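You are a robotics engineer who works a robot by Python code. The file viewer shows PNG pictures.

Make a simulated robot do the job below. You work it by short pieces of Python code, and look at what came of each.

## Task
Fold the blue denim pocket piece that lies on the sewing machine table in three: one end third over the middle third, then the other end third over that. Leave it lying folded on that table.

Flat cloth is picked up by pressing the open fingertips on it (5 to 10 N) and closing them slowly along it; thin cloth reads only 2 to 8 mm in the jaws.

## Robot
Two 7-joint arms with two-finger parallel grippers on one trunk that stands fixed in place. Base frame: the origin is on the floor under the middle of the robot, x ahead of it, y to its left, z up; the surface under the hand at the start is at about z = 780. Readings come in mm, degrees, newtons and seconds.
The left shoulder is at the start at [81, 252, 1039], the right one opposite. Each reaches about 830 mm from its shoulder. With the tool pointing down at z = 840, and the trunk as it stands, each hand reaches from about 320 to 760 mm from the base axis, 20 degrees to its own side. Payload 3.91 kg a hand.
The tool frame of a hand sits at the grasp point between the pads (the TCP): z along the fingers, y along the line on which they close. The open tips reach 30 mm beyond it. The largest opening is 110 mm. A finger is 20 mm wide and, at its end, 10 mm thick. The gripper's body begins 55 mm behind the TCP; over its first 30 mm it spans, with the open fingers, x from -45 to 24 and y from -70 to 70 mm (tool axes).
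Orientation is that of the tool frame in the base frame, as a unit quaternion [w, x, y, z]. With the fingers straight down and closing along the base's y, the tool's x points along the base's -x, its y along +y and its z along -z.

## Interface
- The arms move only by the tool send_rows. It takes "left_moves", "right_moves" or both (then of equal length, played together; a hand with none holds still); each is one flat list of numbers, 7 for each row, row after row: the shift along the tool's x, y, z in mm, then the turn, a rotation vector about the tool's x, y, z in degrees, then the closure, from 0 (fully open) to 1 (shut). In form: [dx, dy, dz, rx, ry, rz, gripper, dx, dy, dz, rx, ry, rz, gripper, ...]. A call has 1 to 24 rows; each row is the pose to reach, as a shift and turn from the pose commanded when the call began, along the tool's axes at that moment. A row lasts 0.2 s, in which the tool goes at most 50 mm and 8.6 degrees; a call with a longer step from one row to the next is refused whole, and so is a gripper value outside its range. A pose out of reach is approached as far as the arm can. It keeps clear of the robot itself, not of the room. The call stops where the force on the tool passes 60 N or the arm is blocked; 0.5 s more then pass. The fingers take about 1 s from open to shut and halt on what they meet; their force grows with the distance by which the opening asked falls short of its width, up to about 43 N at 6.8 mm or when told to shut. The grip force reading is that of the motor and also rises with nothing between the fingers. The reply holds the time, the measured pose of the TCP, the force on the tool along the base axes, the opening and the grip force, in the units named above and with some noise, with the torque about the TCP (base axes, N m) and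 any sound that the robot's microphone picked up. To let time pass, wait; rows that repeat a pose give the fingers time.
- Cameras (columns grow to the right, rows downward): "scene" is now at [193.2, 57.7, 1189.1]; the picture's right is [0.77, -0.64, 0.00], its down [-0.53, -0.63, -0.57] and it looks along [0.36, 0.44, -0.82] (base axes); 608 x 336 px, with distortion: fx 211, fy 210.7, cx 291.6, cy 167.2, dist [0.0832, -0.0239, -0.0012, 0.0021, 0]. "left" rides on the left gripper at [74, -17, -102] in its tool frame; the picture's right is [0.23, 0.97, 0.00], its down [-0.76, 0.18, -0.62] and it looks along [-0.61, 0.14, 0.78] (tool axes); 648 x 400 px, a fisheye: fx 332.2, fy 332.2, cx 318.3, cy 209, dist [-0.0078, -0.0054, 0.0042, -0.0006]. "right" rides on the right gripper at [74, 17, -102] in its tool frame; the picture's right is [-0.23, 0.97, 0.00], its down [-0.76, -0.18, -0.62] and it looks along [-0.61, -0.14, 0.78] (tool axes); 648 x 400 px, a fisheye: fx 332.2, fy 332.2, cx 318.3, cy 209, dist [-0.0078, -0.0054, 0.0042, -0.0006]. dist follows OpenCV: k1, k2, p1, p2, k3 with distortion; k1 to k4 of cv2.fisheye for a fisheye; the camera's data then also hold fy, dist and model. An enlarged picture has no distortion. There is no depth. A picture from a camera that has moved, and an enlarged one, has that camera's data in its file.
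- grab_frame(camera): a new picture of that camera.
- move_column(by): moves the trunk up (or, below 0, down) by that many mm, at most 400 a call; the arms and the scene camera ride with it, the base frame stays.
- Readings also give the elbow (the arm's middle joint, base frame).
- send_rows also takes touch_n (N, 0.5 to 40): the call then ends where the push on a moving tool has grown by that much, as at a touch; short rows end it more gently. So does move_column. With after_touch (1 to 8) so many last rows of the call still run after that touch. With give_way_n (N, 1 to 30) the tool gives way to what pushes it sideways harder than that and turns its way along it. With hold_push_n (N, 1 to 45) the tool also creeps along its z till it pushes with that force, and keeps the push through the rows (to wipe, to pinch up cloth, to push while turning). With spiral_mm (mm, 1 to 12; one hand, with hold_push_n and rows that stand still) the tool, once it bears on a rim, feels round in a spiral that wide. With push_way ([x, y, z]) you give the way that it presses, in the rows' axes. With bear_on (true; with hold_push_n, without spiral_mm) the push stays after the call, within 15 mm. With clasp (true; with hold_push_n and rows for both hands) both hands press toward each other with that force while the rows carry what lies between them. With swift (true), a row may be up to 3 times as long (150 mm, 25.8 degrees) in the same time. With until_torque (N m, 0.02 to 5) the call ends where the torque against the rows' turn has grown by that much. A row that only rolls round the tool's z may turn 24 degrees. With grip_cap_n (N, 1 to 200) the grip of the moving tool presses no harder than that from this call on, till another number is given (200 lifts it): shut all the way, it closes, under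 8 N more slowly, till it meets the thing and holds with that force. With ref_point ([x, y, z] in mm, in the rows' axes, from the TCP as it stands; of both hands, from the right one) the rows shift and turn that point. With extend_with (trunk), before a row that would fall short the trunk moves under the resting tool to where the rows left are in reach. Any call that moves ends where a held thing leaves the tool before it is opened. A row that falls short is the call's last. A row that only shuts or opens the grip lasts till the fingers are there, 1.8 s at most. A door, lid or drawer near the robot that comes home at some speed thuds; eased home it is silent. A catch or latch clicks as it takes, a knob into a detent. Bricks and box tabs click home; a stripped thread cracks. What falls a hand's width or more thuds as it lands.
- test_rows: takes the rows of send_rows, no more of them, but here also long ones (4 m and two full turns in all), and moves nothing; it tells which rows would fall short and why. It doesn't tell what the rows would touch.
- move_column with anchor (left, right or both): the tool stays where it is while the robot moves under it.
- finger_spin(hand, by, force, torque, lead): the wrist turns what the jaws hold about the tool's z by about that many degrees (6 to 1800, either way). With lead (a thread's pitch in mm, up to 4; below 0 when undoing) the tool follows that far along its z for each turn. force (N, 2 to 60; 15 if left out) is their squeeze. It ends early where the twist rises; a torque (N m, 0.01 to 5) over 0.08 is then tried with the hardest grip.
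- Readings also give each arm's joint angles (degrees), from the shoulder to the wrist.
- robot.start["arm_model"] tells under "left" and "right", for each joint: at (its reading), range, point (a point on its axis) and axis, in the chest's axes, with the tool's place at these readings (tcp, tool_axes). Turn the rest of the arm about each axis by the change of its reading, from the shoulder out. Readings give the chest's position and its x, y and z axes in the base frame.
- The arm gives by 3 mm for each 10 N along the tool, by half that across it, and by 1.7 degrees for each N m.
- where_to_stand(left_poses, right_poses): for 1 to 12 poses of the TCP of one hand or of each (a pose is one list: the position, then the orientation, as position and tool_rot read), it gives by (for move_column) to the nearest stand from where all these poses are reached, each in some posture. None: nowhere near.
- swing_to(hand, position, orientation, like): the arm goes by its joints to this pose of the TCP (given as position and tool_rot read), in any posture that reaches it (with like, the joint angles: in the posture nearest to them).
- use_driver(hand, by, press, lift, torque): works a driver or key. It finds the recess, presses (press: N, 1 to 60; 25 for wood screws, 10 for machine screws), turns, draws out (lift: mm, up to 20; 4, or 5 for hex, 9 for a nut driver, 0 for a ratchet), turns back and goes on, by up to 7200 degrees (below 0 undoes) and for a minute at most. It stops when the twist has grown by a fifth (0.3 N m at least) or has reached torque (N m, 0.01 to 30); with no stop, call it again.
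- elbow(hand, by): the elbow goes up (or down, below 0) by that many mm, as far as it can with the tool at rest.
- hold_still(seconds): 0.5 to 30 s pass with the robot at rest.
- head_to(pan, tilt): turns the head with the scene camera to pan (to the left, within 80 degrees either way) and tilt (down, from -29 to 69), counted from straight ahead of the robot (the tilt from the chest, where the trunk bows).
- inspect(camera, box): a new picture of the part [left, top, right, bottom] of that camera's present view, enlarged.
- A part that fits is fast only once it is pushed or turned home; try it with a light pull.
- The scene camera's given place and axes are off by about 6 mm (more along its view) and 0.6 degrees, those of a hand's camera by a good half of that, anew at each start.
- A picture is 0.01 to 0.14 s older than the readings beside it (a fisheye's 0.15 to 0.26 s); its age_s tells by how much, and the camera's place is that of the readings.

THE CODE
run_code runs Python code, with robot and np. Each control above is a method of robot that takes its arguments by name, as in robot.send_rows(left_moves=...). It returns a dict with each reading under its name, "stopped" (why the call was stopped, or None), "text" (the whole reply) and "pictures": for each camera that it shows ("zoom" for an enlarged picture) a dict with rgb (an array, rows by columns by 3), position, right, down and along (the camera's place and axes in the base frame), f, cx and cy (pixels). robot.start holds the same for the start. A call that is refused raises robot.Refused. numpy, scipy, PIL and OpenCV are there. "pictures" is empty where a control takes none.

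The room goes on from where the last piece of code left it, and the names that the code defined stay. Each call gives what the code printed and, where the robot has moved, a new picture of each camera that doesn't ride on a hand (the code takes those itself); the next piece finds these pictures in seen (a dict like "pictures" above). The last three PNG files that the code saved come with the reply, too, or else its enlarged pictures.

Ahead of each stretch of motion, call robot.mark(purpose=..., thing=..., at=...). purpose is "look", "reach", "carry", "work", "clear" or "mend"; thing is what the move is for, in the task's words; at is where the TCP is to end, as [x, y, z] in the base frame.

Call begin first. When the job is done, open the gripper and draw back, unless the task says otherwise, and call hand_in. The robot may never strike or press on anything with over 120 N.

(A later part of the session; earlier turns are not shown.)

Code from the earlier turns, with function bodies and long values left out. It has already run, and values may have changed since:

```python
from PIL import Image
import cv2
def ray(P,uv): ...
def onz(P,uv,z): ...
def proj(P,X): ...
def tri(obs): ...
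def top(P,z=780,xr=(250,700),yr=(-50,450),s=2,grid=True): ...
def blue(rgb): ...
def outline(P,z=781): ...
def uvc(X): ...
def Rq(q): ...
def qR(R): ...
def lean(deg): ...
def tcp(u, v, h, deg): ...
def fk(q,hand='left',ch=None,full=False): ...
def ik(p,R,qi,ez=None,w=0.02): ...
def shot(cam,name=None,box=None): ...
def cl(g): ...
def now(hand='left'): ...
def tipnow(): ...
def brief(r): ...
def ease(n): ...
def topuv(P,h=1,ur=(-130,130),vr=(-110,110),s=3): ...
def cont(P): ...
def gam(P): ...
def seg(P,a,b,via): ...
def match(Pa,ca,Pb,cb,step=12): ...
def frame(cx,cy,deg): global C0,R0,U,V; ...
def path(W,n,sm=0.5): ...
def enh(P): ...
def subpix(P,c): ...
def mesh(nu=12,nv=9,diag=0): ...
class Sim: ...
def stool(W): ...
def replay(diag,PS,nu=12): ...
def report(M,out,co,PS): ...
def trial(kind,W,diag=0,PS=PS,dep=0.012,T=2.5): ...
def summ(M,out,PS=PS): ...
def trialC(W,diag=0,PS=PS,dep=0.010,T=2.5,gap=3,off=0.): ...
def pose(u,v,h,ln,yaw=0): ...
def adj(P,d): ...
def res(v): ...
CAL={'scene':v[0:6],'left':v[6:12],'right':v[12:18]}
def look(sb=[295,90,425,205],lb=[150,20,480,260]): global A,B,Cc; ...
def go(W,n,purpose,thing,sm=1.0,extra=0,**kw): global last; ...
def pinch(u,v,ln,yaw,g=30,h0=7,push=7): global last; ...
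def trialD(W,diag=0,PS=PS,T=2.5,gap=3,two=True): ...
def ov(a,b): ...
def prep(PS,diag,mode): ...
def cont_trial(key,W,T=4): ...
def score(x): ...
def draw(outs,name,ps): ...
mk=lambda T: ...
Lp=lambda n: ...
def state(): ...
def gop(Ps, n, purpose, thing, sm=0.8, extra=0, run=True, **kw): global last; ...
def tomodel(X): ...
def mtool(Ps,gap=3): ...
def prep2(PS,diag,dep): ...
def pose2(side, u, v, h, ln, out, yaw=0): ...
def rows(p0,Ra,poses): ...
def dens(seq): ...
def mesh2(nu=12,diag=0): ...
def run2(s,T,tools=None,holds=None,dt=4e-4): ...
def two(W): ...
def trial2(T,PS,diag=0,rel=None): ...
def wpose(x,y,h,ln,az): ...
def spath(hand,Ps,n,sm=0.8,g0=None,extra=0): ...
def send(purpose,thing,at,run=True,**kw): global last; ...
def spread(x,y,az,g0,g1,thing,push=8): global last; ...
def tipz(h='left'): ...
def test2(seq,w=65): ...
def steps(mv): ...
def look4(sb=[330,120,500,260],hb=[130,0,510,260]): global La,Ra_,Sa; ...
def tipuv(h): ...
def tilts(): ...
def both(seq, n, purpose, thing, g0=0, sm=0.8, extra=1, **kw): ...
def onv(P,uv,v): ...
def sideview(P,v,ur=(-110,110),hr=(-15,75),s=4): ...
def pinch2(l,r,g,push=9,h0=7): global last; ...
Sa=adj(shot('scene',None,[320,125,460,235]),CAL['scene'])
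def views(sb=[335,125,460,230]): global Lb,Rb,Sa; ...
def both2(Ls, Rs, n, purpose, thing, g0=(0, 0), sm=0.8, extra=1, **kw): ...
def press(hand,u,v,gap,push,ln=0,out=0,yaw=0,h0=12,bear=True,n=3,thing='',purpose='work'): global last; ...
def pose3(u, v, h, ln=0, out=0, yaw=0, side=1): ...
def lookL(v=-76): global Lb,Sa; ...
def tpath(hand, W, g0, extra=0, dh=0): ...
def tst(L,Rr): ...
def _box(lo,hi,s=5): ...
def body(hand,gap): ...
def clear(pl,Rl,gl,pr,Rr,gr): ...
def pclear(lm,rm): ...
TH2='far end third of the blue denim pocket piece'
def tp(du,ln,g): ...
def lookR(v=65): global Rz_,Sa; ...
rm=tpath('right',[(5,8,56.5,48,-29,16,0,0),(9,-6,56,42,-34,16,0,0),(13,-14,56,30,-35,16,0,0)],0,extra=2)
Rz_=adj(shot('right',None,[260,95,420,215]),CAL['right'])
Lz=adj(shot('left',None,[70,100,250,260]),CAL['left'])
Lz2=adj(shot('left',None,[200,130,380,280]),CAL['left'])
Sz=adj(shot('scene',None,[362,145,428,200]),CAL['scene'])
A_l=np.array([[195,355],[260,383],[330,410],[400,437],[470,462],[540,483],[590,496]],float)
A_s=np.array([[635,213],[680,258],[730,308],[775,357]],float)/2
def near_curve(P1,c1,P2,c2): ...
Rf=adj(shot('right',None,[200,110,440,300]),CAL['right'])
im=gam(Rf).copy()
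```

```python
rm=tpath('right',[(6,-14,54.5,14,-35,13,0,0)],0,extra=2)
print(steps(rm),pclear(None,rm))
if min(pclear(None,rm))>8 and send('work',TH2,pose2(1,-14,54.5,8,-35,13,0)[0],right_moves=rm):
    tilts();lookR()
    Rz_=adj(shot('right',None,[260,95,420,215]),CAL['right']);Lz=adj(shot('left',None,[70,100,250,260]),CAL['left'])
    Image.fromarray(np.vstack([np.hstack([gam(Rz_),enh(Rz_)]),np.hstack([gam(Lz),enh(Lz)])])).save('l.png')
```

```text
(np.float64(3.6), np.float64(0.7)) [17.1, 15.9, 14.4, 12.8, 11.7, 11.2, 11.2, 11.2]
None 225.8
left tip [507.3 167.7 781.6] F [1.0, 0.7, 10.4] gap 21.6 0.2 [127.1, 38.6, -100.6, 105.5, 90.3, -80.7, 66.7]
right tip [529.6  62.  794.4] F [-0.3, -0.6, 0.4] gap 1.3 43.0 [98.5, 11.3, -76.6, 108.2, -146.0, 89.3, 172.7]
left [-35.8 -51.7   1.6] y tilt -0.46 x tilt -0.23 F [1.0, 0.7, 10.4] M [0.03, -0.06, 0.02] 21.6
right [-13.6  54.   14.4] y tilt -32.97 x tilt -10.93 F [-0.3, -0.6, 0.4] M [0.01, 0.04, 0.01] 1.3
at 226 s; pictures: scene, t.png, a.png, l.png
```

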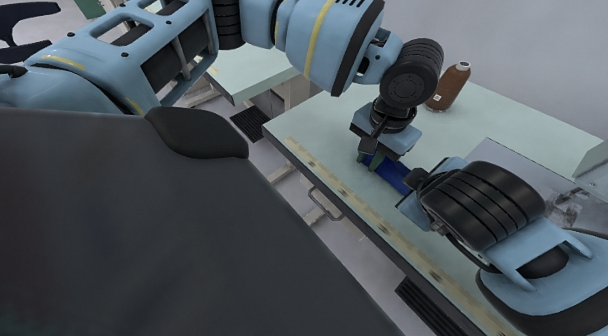

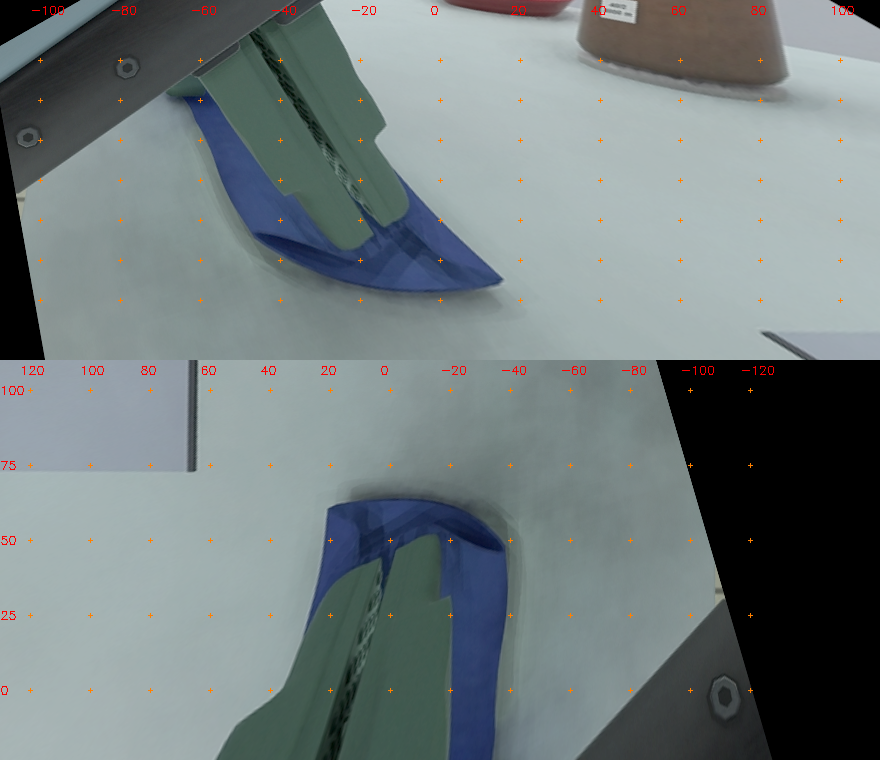

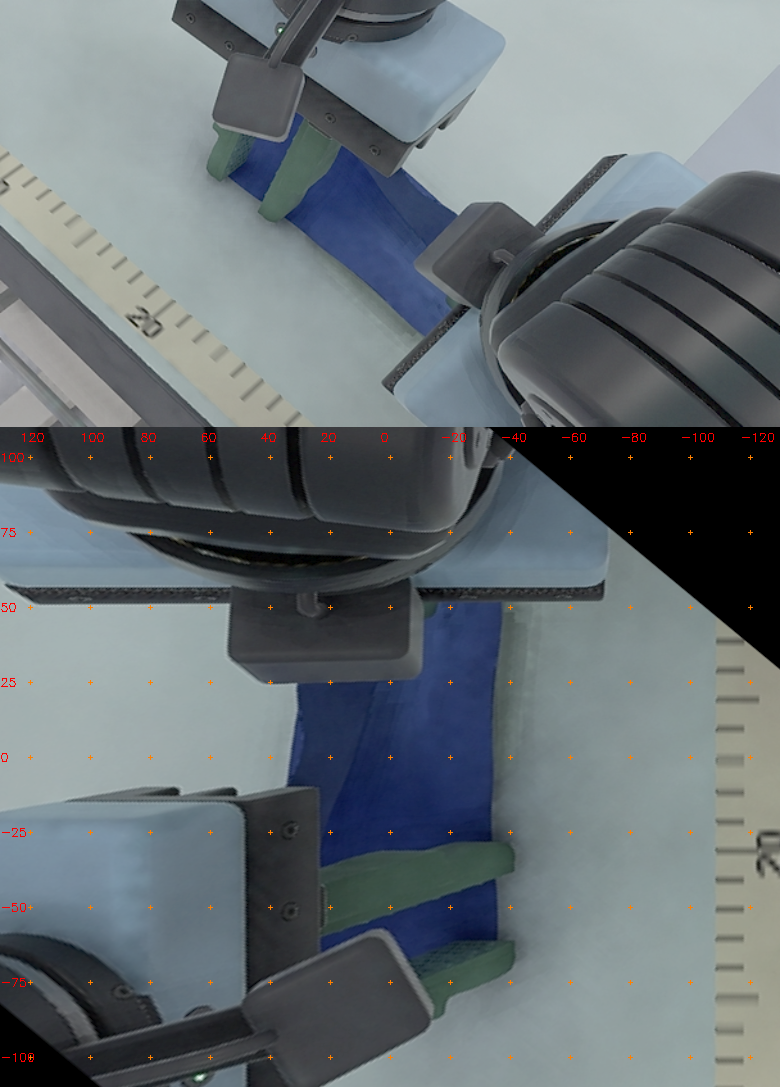

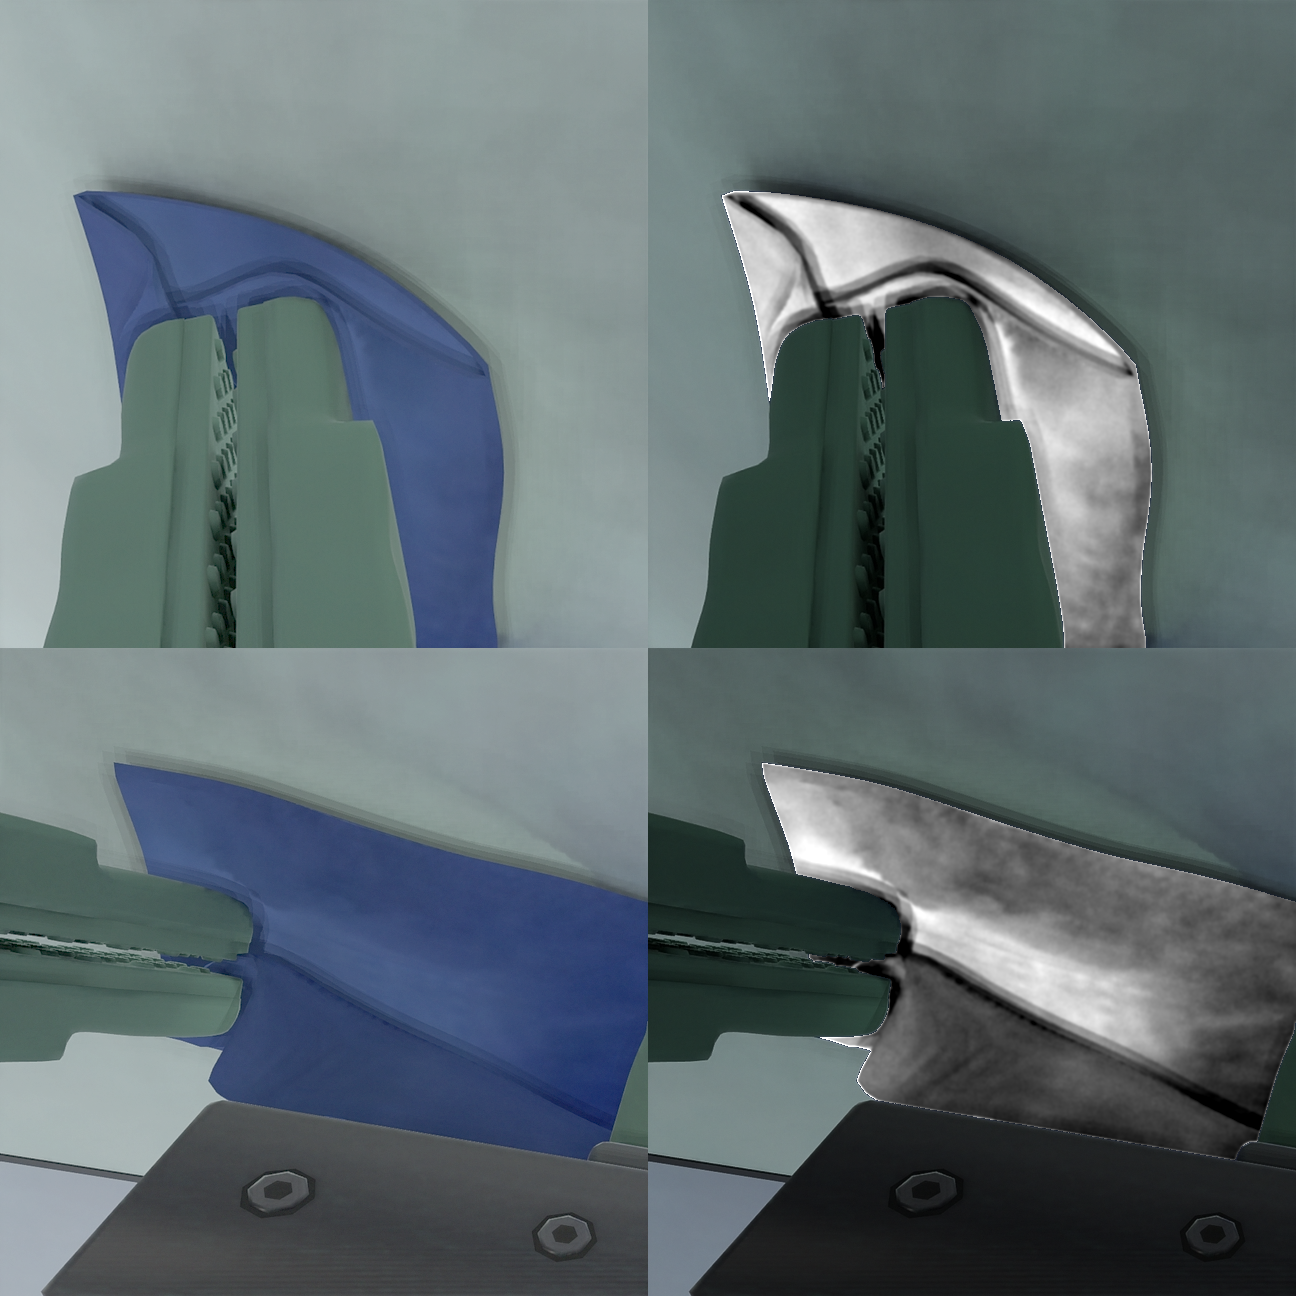

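```python
press('right',-13,54.5,0,8,ln=-35,out=13,h0=12,n=3,thing=TH2)
TC2='crease of the second fold of the blue denim pocket piece'
lm=tpath('left',[(3,-39,-53,18,0,0,22,90),(8,-42,-55,62,0,0,22,90),(13,-22,-55,80,0,0,22,90)],22,extra=2,dh=6)
print(steps(lm),pclear(lm,None))
if min(pclear(lm,None))>8 and send('reach',TC2,pose2(-1,10,-52,4,0,0,90)[0],left_moves=lm):
    tilts();lookR()
    Rz_=adj(shot('right',None,[260,95,420,215]),CAL['right']);Lz=adj(shot('left',None,[120,60,400,280]),CAL['left'])
    Image.fromarray(np.vstack([np.hstack([gam(Rz_),enh(Rz_)]),np.hstack([gam(Lz),enh(Lz)])])).save('l.png')
```

```text
right touch [-13.9  53.8  10.2] [1.5, 0.8, 8.1] [0.02, 0.0, 0.01]
(np.float64(10.0), np.float64(0.2)) [10.4, 10.7, 13.5, 16.3, 19.5, 23.4, 27.4, 31.3, 35.3, 40.6, 45.5, 46.5, 47.0, 47.0, 47.0]
None 230.9
left tip [520.6 171.4 862.4] F [-0.5, -0.2, -0.3] gap 21.6 0.1 [133.9, 37.5, -96.1, 101.5, 98.3, -89.1, 63.5]
right tip [529.7  62.3 790.2] F [0.4, -1.1, 7.4] gap 1.3 42.9 [97.9, 11.1, -76.8, 107.8, -146.8, 89.5, 172.9]
left [-22.6 -55.5  82.4] y tilt 0.23 x tilt 0.46 F [-0.5, -0.2, -0.3] M [0.0, 0.04, 0.0] 21.6
right [-13.5  53.6  10.2] y tilt -32.91 x tilt -10.65 F [0.4, -1.1, 7.4] M [-0.03, -0.05, -0.02] 1.3
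at 231 s; pictures: scene, t.png, a.png, l.png
```

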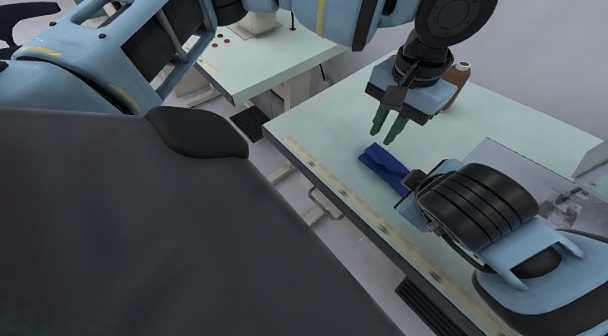

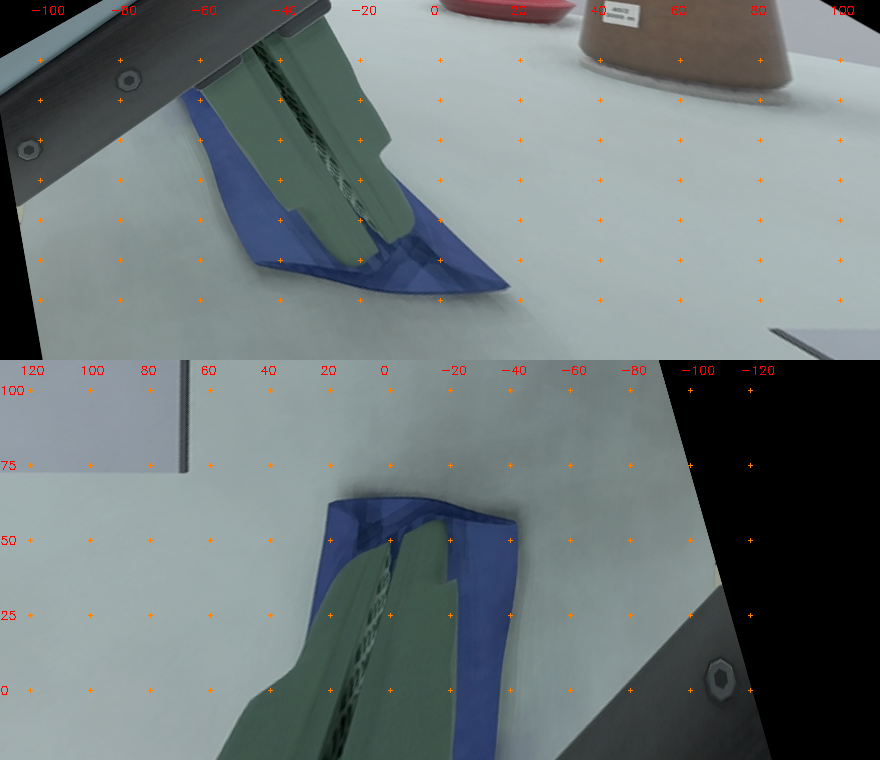

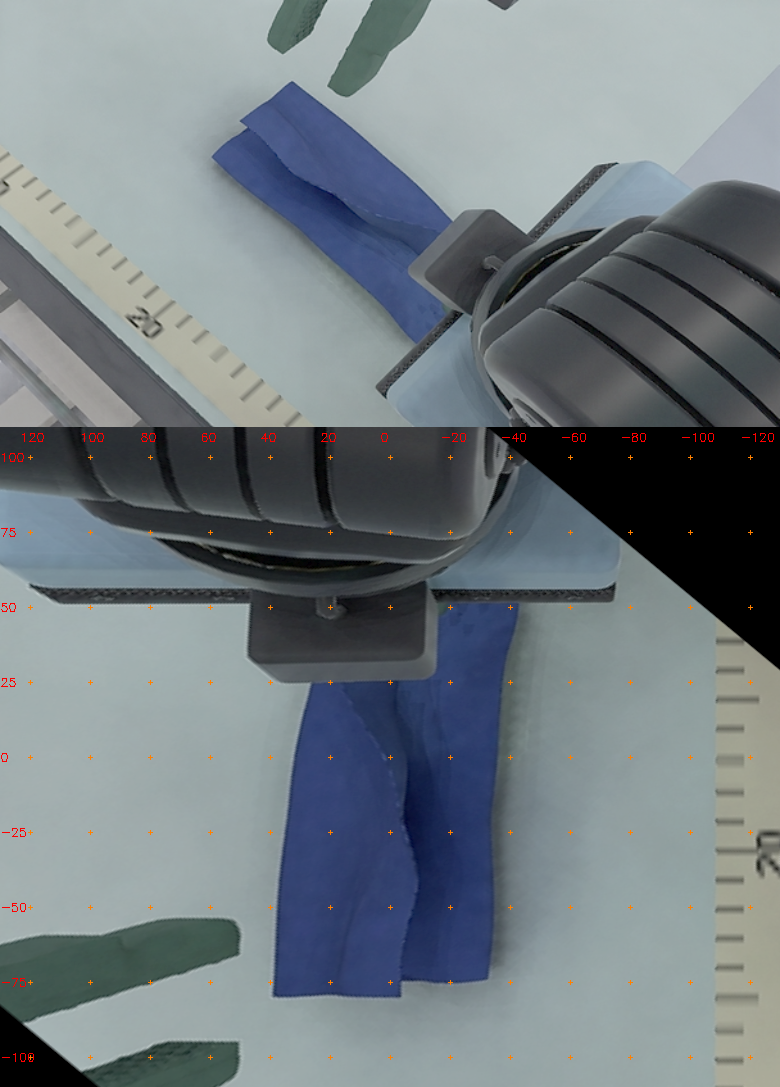

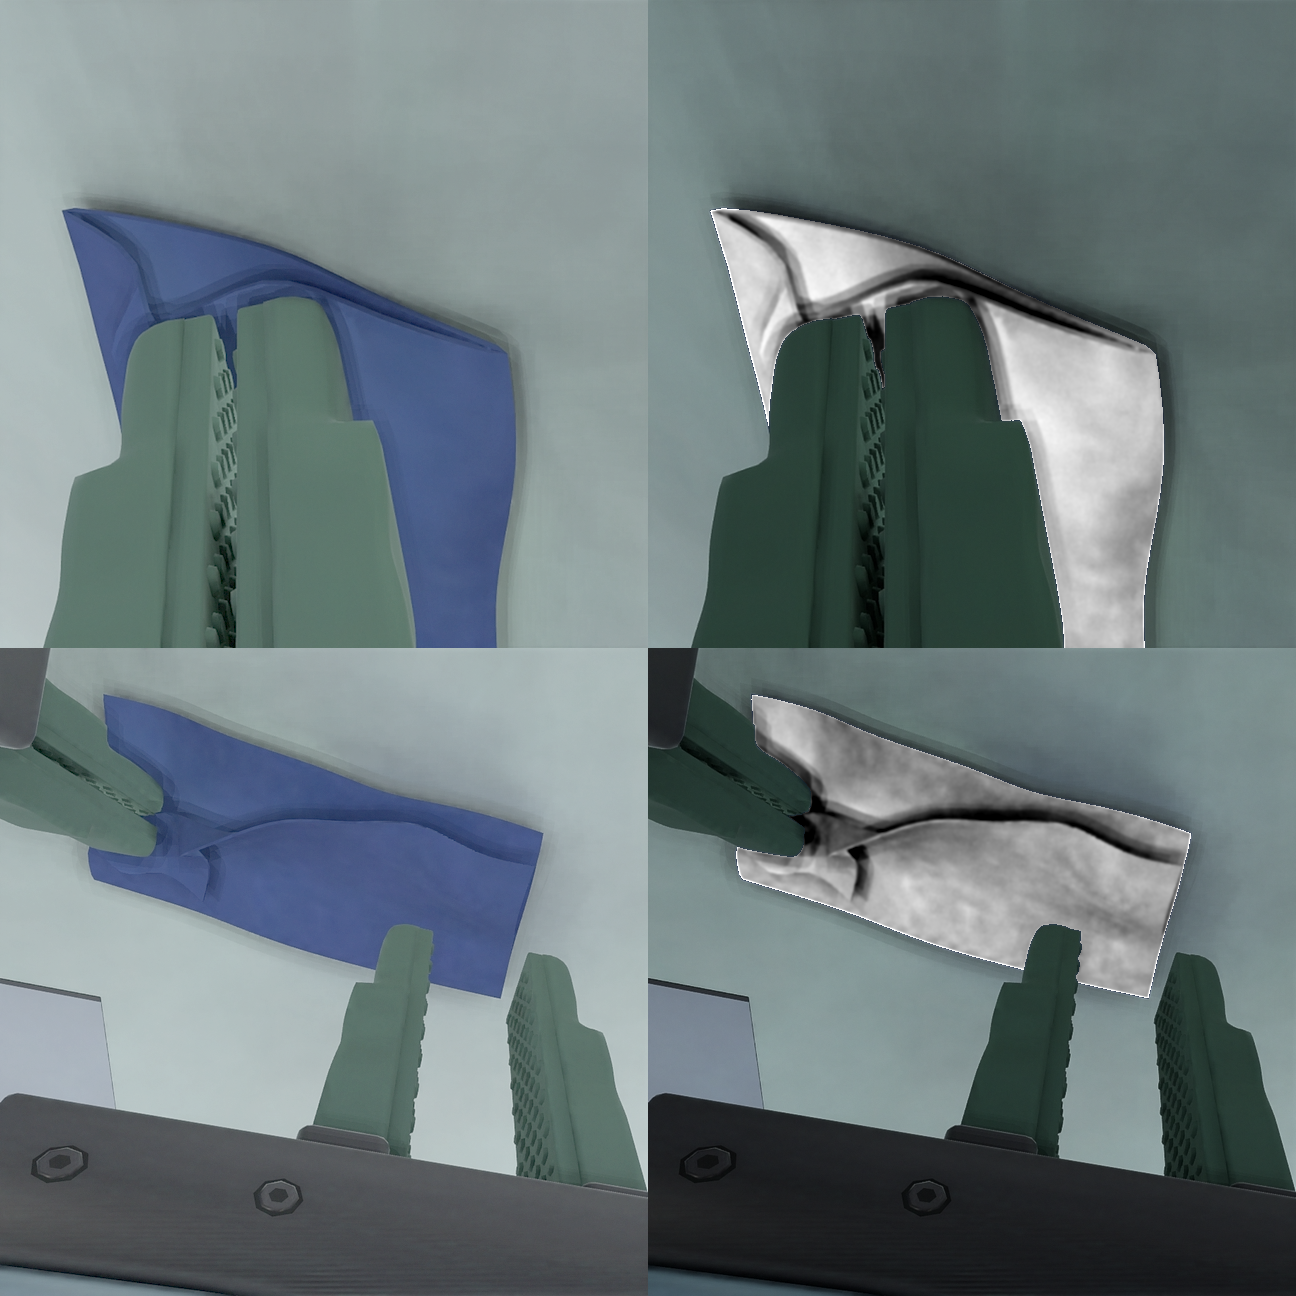

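```python
k=np.array([Sa['rgb'].shape[1]/780,Sa['rgb'].shape[0]/427])
for nm,o in dict(c1L=[(Sa,k*[212,157]),(Lz,[543,185])],flapL=[(Sa,k*[240,121]),(Lz,[535,217])],apexL=[(Sa,k*[292,82]),(Lz,[500,349])],
   apexR=[(Rz_,[63,211]),(Lz,[93,231])],c1R=[(Rz_,[506,352]),(Lz,[104,47])]).items():
    X,e=tri(o);print(nm,uvc(X).round(1),e)
print(uvc(Lz['position']))
Lz2=adj(shot('left',None,[130,100,270,200]),CAL['left'])
Image.fromarray(np.hstack([gam(Lz2),enh(Lz2)])).save('l.png')
Image.fromarray(topuv(Lz,h=15,ur=(-70,70),vr=(-100,90),s=5)).save('t.png')
```

```text
c1L [-37.2 -70.5   7.5] [0.7, 0.7]
flapL [-38.  -64.6  41.5] [0.7, 0.7]
apexL [ 14.6 -69.3  26.2] [0.9, 0.9]
apexR [10.6 71.2  9.9] [0.7, 0.7]
c1R [-45.4  63.    7.6] [0.4, 0.4]
[-96.38576679 -30.7930504  216.79070403]
at 231 s; pictures: l.png, t.png
```

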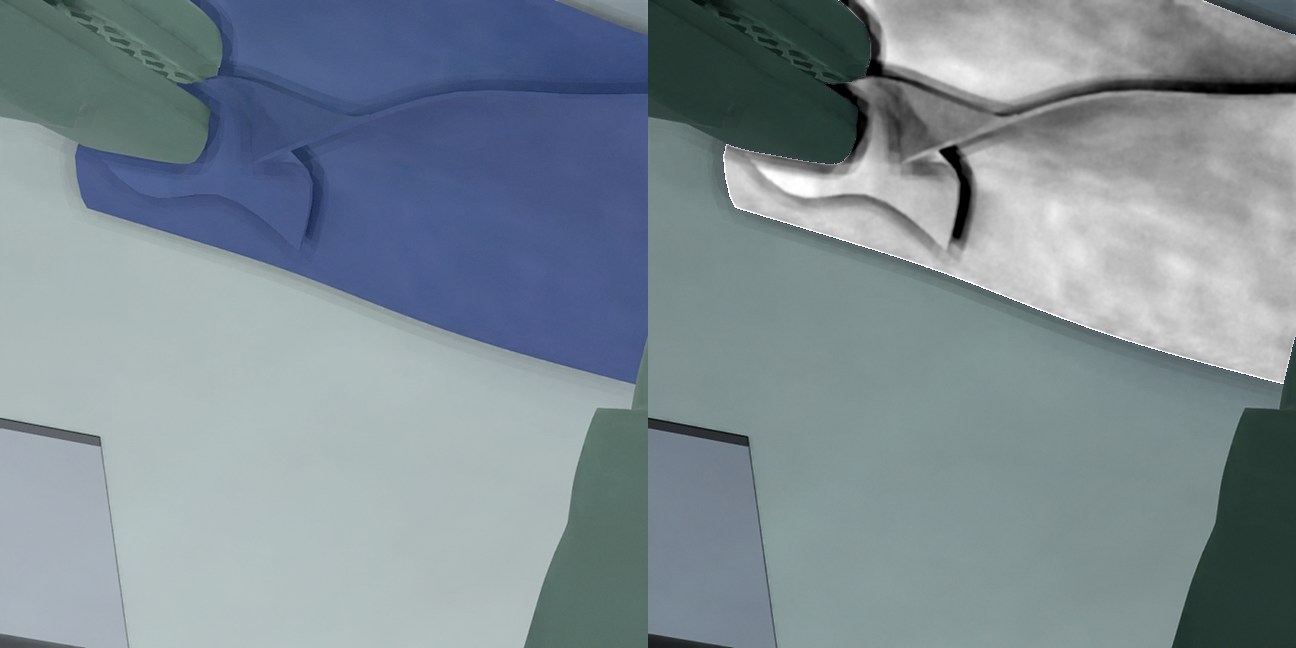

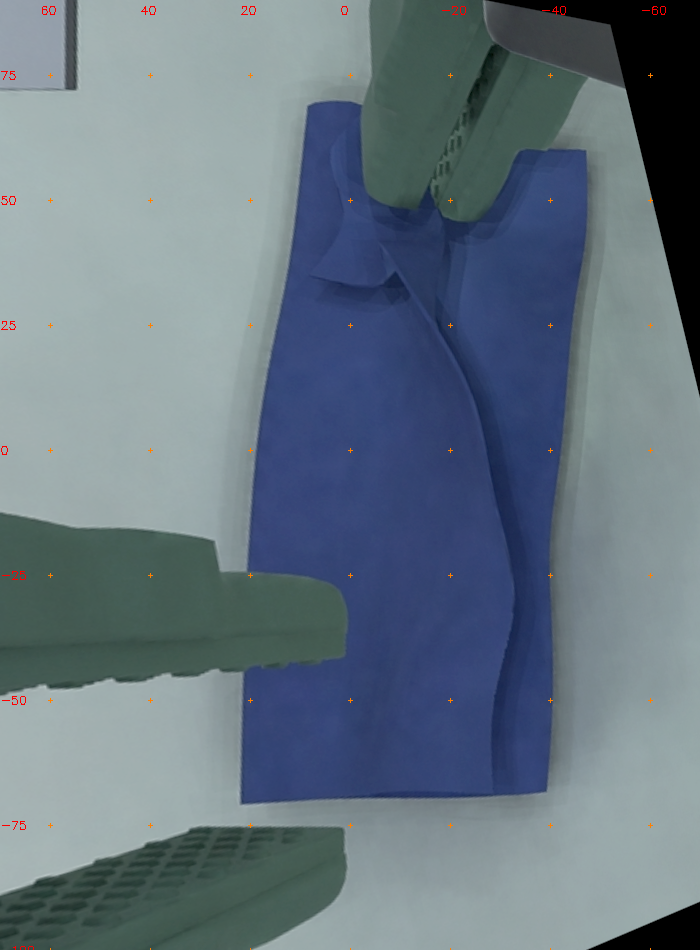

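```python
lm=tpath('left',[(5,-2,-53,56,0,0,24,90),(9,3,-52,32,0,0,24,90),(14,9,-51,11,0,0,24,90)],22)
print(steps(lm),pclear(lm,None))
if min(pclear(lm,None))>7 and send('work',TC2,pose2(-1,10,-51,4,0,0,90)[0],left_moves=lm):
    press('left',10,-51,24,22,yaw=90,h0=9,n=6,thing=TC2)
    tilts();lookR()
    Rz_=adj(shot('right',None,[260,95,420,215]),CAL['right']);Lz=adj(shot('left',None,[80,20,400,260]),CAL['left'])
    Image.fromarray(np.vstack([np.hstack([gam(Rz_),enh(Rz_)]),np.hstack([gam(Lz),enh(Lz)])])).save('l.png')
```

```text
(np.float64(8.7), np.float64(0.2)) [44.7, 43.1, 40.9, 38.5, 36.4, 34.5, 32.6, 31.8, 31.5, 31.3, 31.1, 30.8, 30.6, 30.5]
None 234.1
left tip [552.8 167.  790. ] F [-1.3, -0.1, 0.5] gap 23.7 0.0 [127.1, 34.1, -99.4, 94.1, 92.5, -82.5, 59.5]
right tip [529.7  62.4 790.2] F [-0.1, 0.2, 8.4] gap 1.3 42.8 [97.9, 11.1, -76.8, 107.9, -146.7, 89.5, 172.8]
left touch [ 10.4 -50.    5.1] [-2.3, 2.2, 20.8] [-0.37, 0.02, -0.02]
left [ 10.4 -50.    5.1] y tilt -1.15 x tilt -0.57 F [-2.3, 2.2, 20.8] M [-0.37, 0.02, -0.02] 23.5
right [-13.9  53.6  10.3] y tilt -33.08 x tilt -10.72 F [0.6, 1.2, 8.1] M [0.0, -0.08, -0.03] 1.3
at 237 s; pictures: scene, t.png, a.png, l.png
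```

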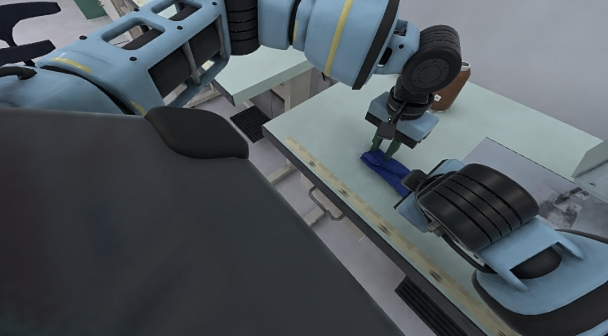

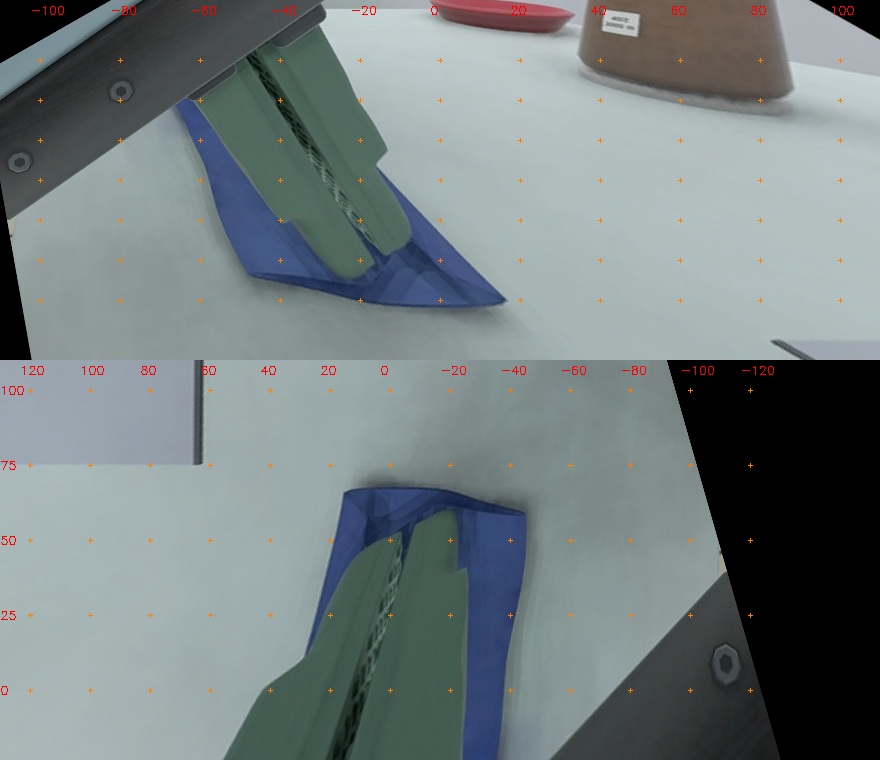

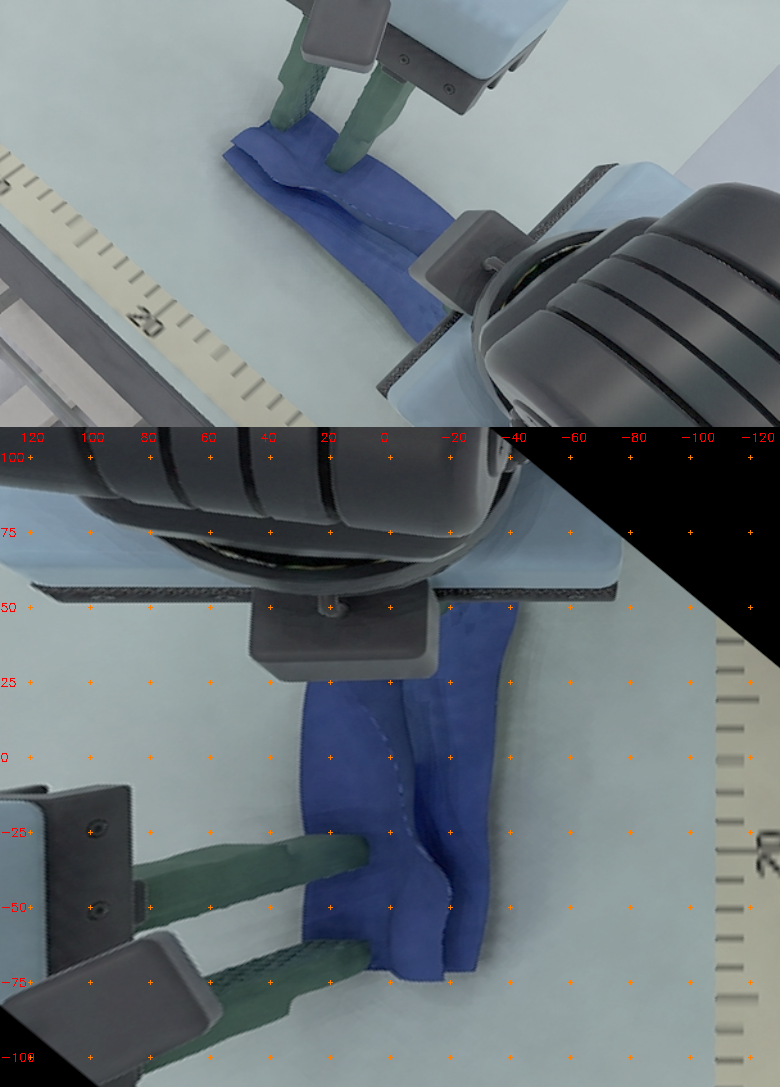

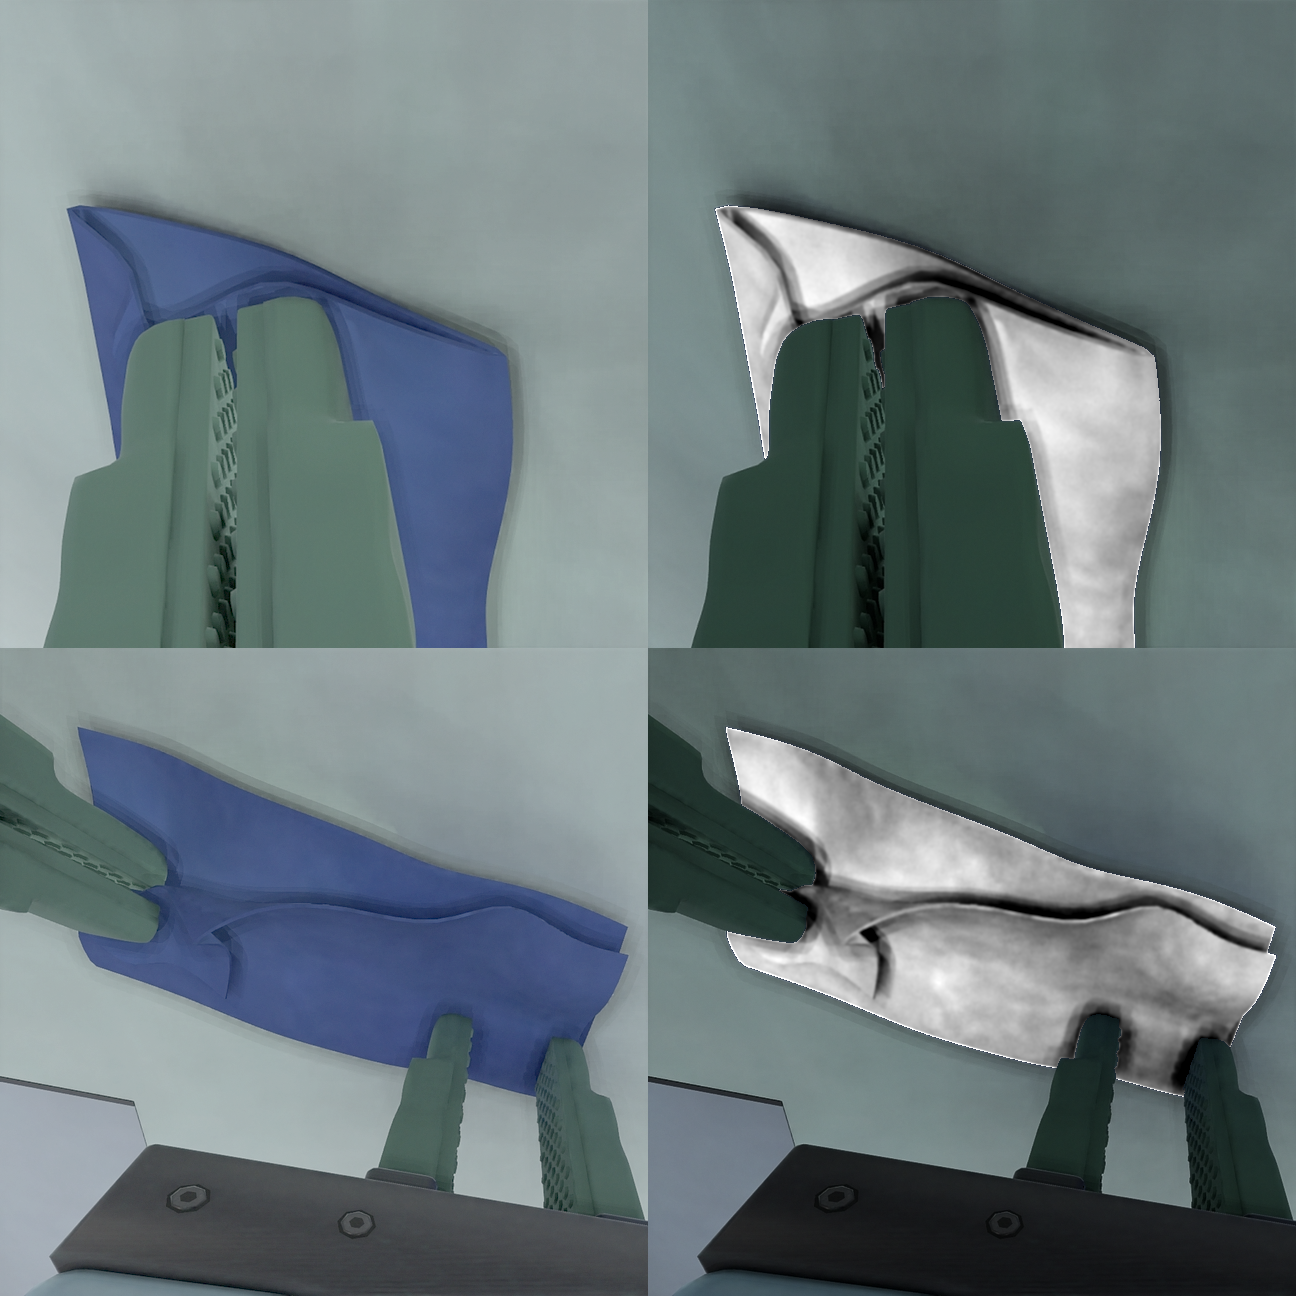

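```python
rm=tpath('right',[(3,-16,54,15,-35,13,5,0),(6,-20,55,25,-34,13,20,0),(10,-22,57,46,-26,13,24,1),(16,-6,58,62,-8,13,14,5)],0,extra=2,dh=4)
print(steps(rm),pclear(None,rm))
if min(pclear(None,rm))>7 and send('clear',TH2,pose2(1,-6,58,62,-8,13,5)[0],right_moves=rm):
    tilts();lookR()
    Rz_=adj(shot('right',None,[250,110,430,250]),CAL['right']);Lz=adj(shot('left',None,[80,20,400,260]),CAL['left'])
    Image.fromarray(np.vstack([np.hstack([gam(Rz_),enh(Rz_)]),np.hstack([gam(Lz),enh(Lz)])])).save('l.png')
```

```text
(np.float64(7.0), np.float64(3.9)) [31.9, 32.1, 32.3, 32.6, 33.3, 34.4, 35.8, 35.4, 34.5, 34.4, 33.7, 31.4, 31.2, 32.2, 32.6, 32.5, 32.5, 32.5]
None 240.9
left tip [553.7 165.9 784.8] F [-1.5, 1.2, 24.1] gap 23.5 0.0 [125.9, 34.7, -98.8, 94.3, 91.4, -81.1, 59.2]
right tip [538.   56.9 841.9] F [-0.3, -0.5, -0.2] gap 14.1 0.0 [104.4, 5.5, -62.4, 88.2, -115.7, 99.0, 156.6]
left [ 10.5 -50.    4.8] y tilt -1.15 x tilt -0.57 F [-1.5, 1.2, 24.1] M [-0.39, 0.04, -0.04] 23.5
right [-5.2 59.1 61.9] y tilt -9.02 x tilt -11.71 F [-0.3, -0.5, -0.2] M [0.01, -0.01, 0.0] 14.1
at 241 s; pictures: scene, t.png, a.png, l.png
```

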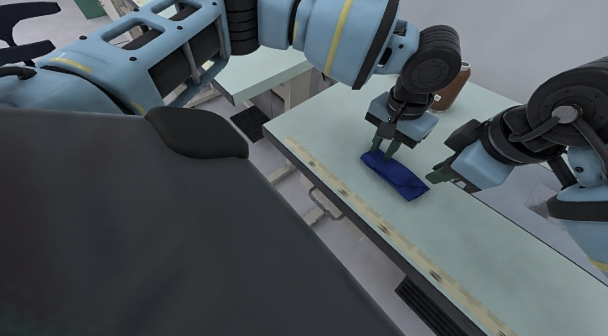

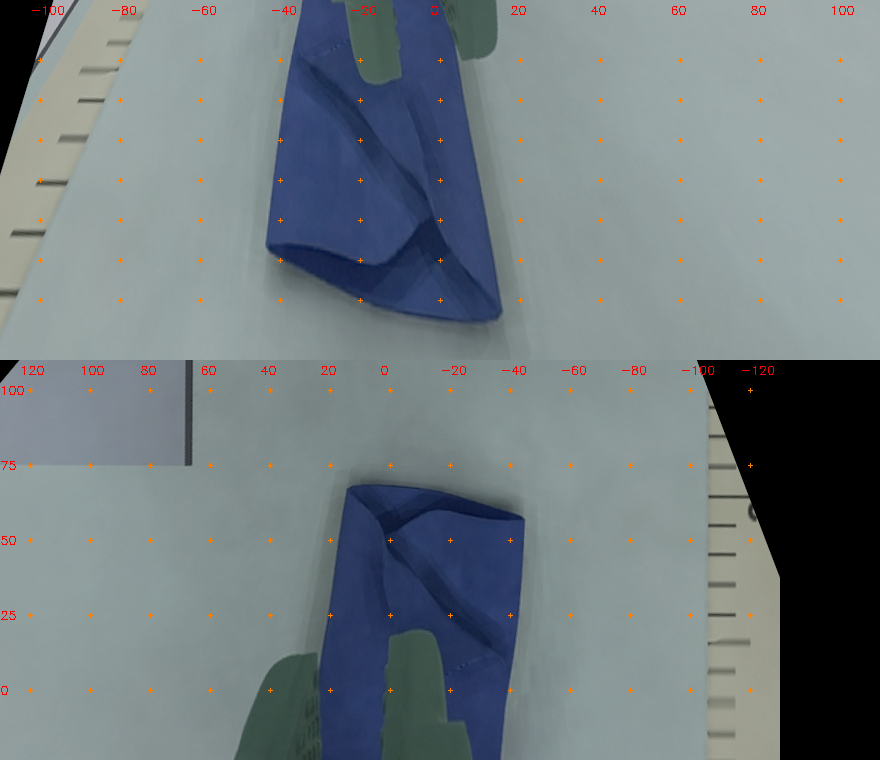

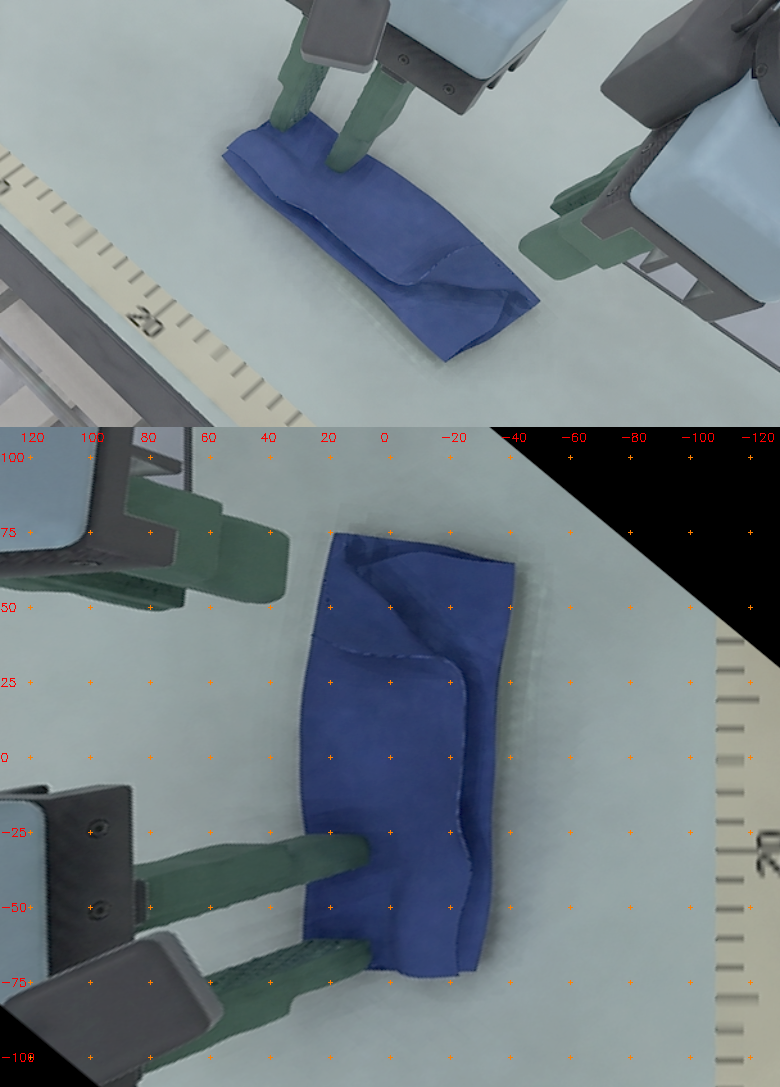

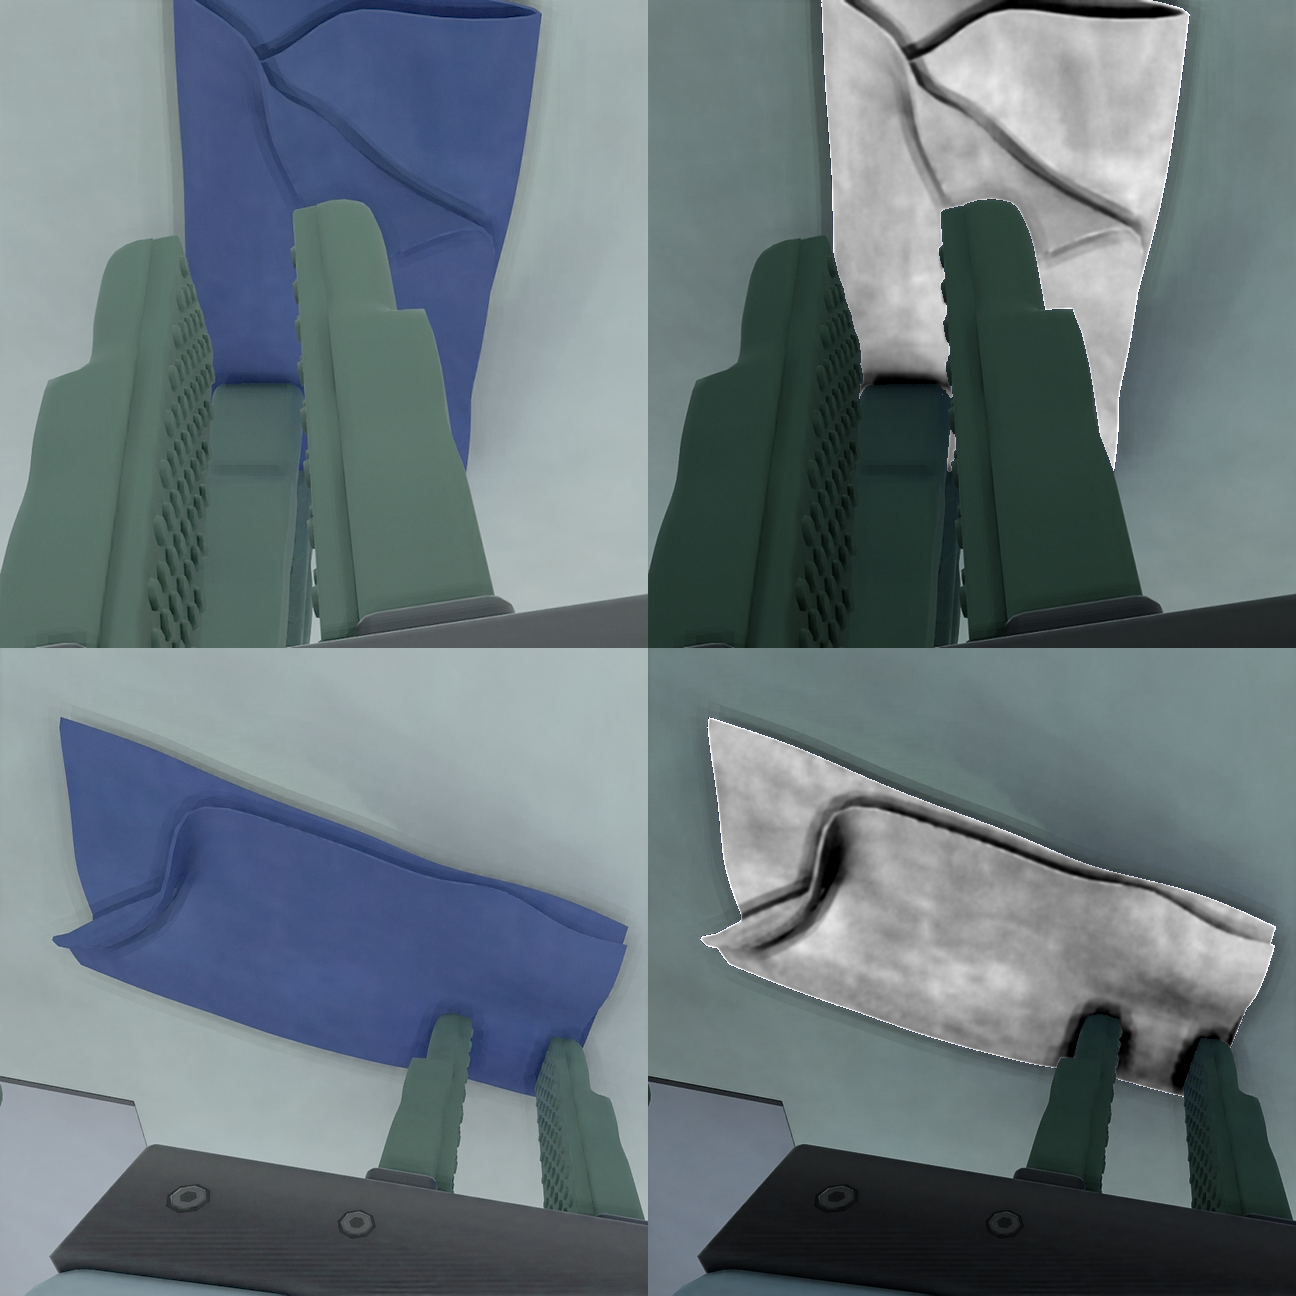

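```python
Sz=adj(shot('scene',None,[385,165,440,205]),CAL['scene']);Image.fromarray(np.vstack([cv2.resize(gam(Sz),None,fx=2,fy=2),cv2.resize(enh(Sz),None,fx=2,fy=2)])).save('s.png')
Lz2=adj(shot('left',None,[85,50,225,190]),CAL['left']);Rz2=adj(shot('right',None,[270,85,410,215]),CAL['right'])
Image.fromarray(np.vstack([np.hstack([gam(Lz2),enh(Lz2)]),np.hstack([gam(Rz2),enh(Rz2)])])).save('l.png')
k=np.array([Sa['rgb'].shape[1]/780,Sa['rgb'].shape[0]/427])
for nm,o in dict(tip=[(Sa,k*[468,245]),(Lz,[52,292])],bend=[(Sa,k*[405,285]),(Lz,[195,160]),(Rz_,[490,232])],c1R=[(Sa,k*[446,362]),(Lz,[60,70]),(Rz_,[540,12])],apexR=[(Sa,k*[540,301]),(Lz,[82,316])]).items():
    X,e=tri(o);print(nm,uvc(X).round(1),e)
```

```text
tip [-23.   41.2  52.9] [3.8, 3.8]
bend [-38.3  31.9  23.1] [1.3, 0.7, 1.9]
c1R [-45.5  64.    9. ] [1.7, 0.5, 2.1]
apexR [ 9.5 74.6 10.5] [0.1, 0.1]
at 241 s; pictures: s.png, l.png
```

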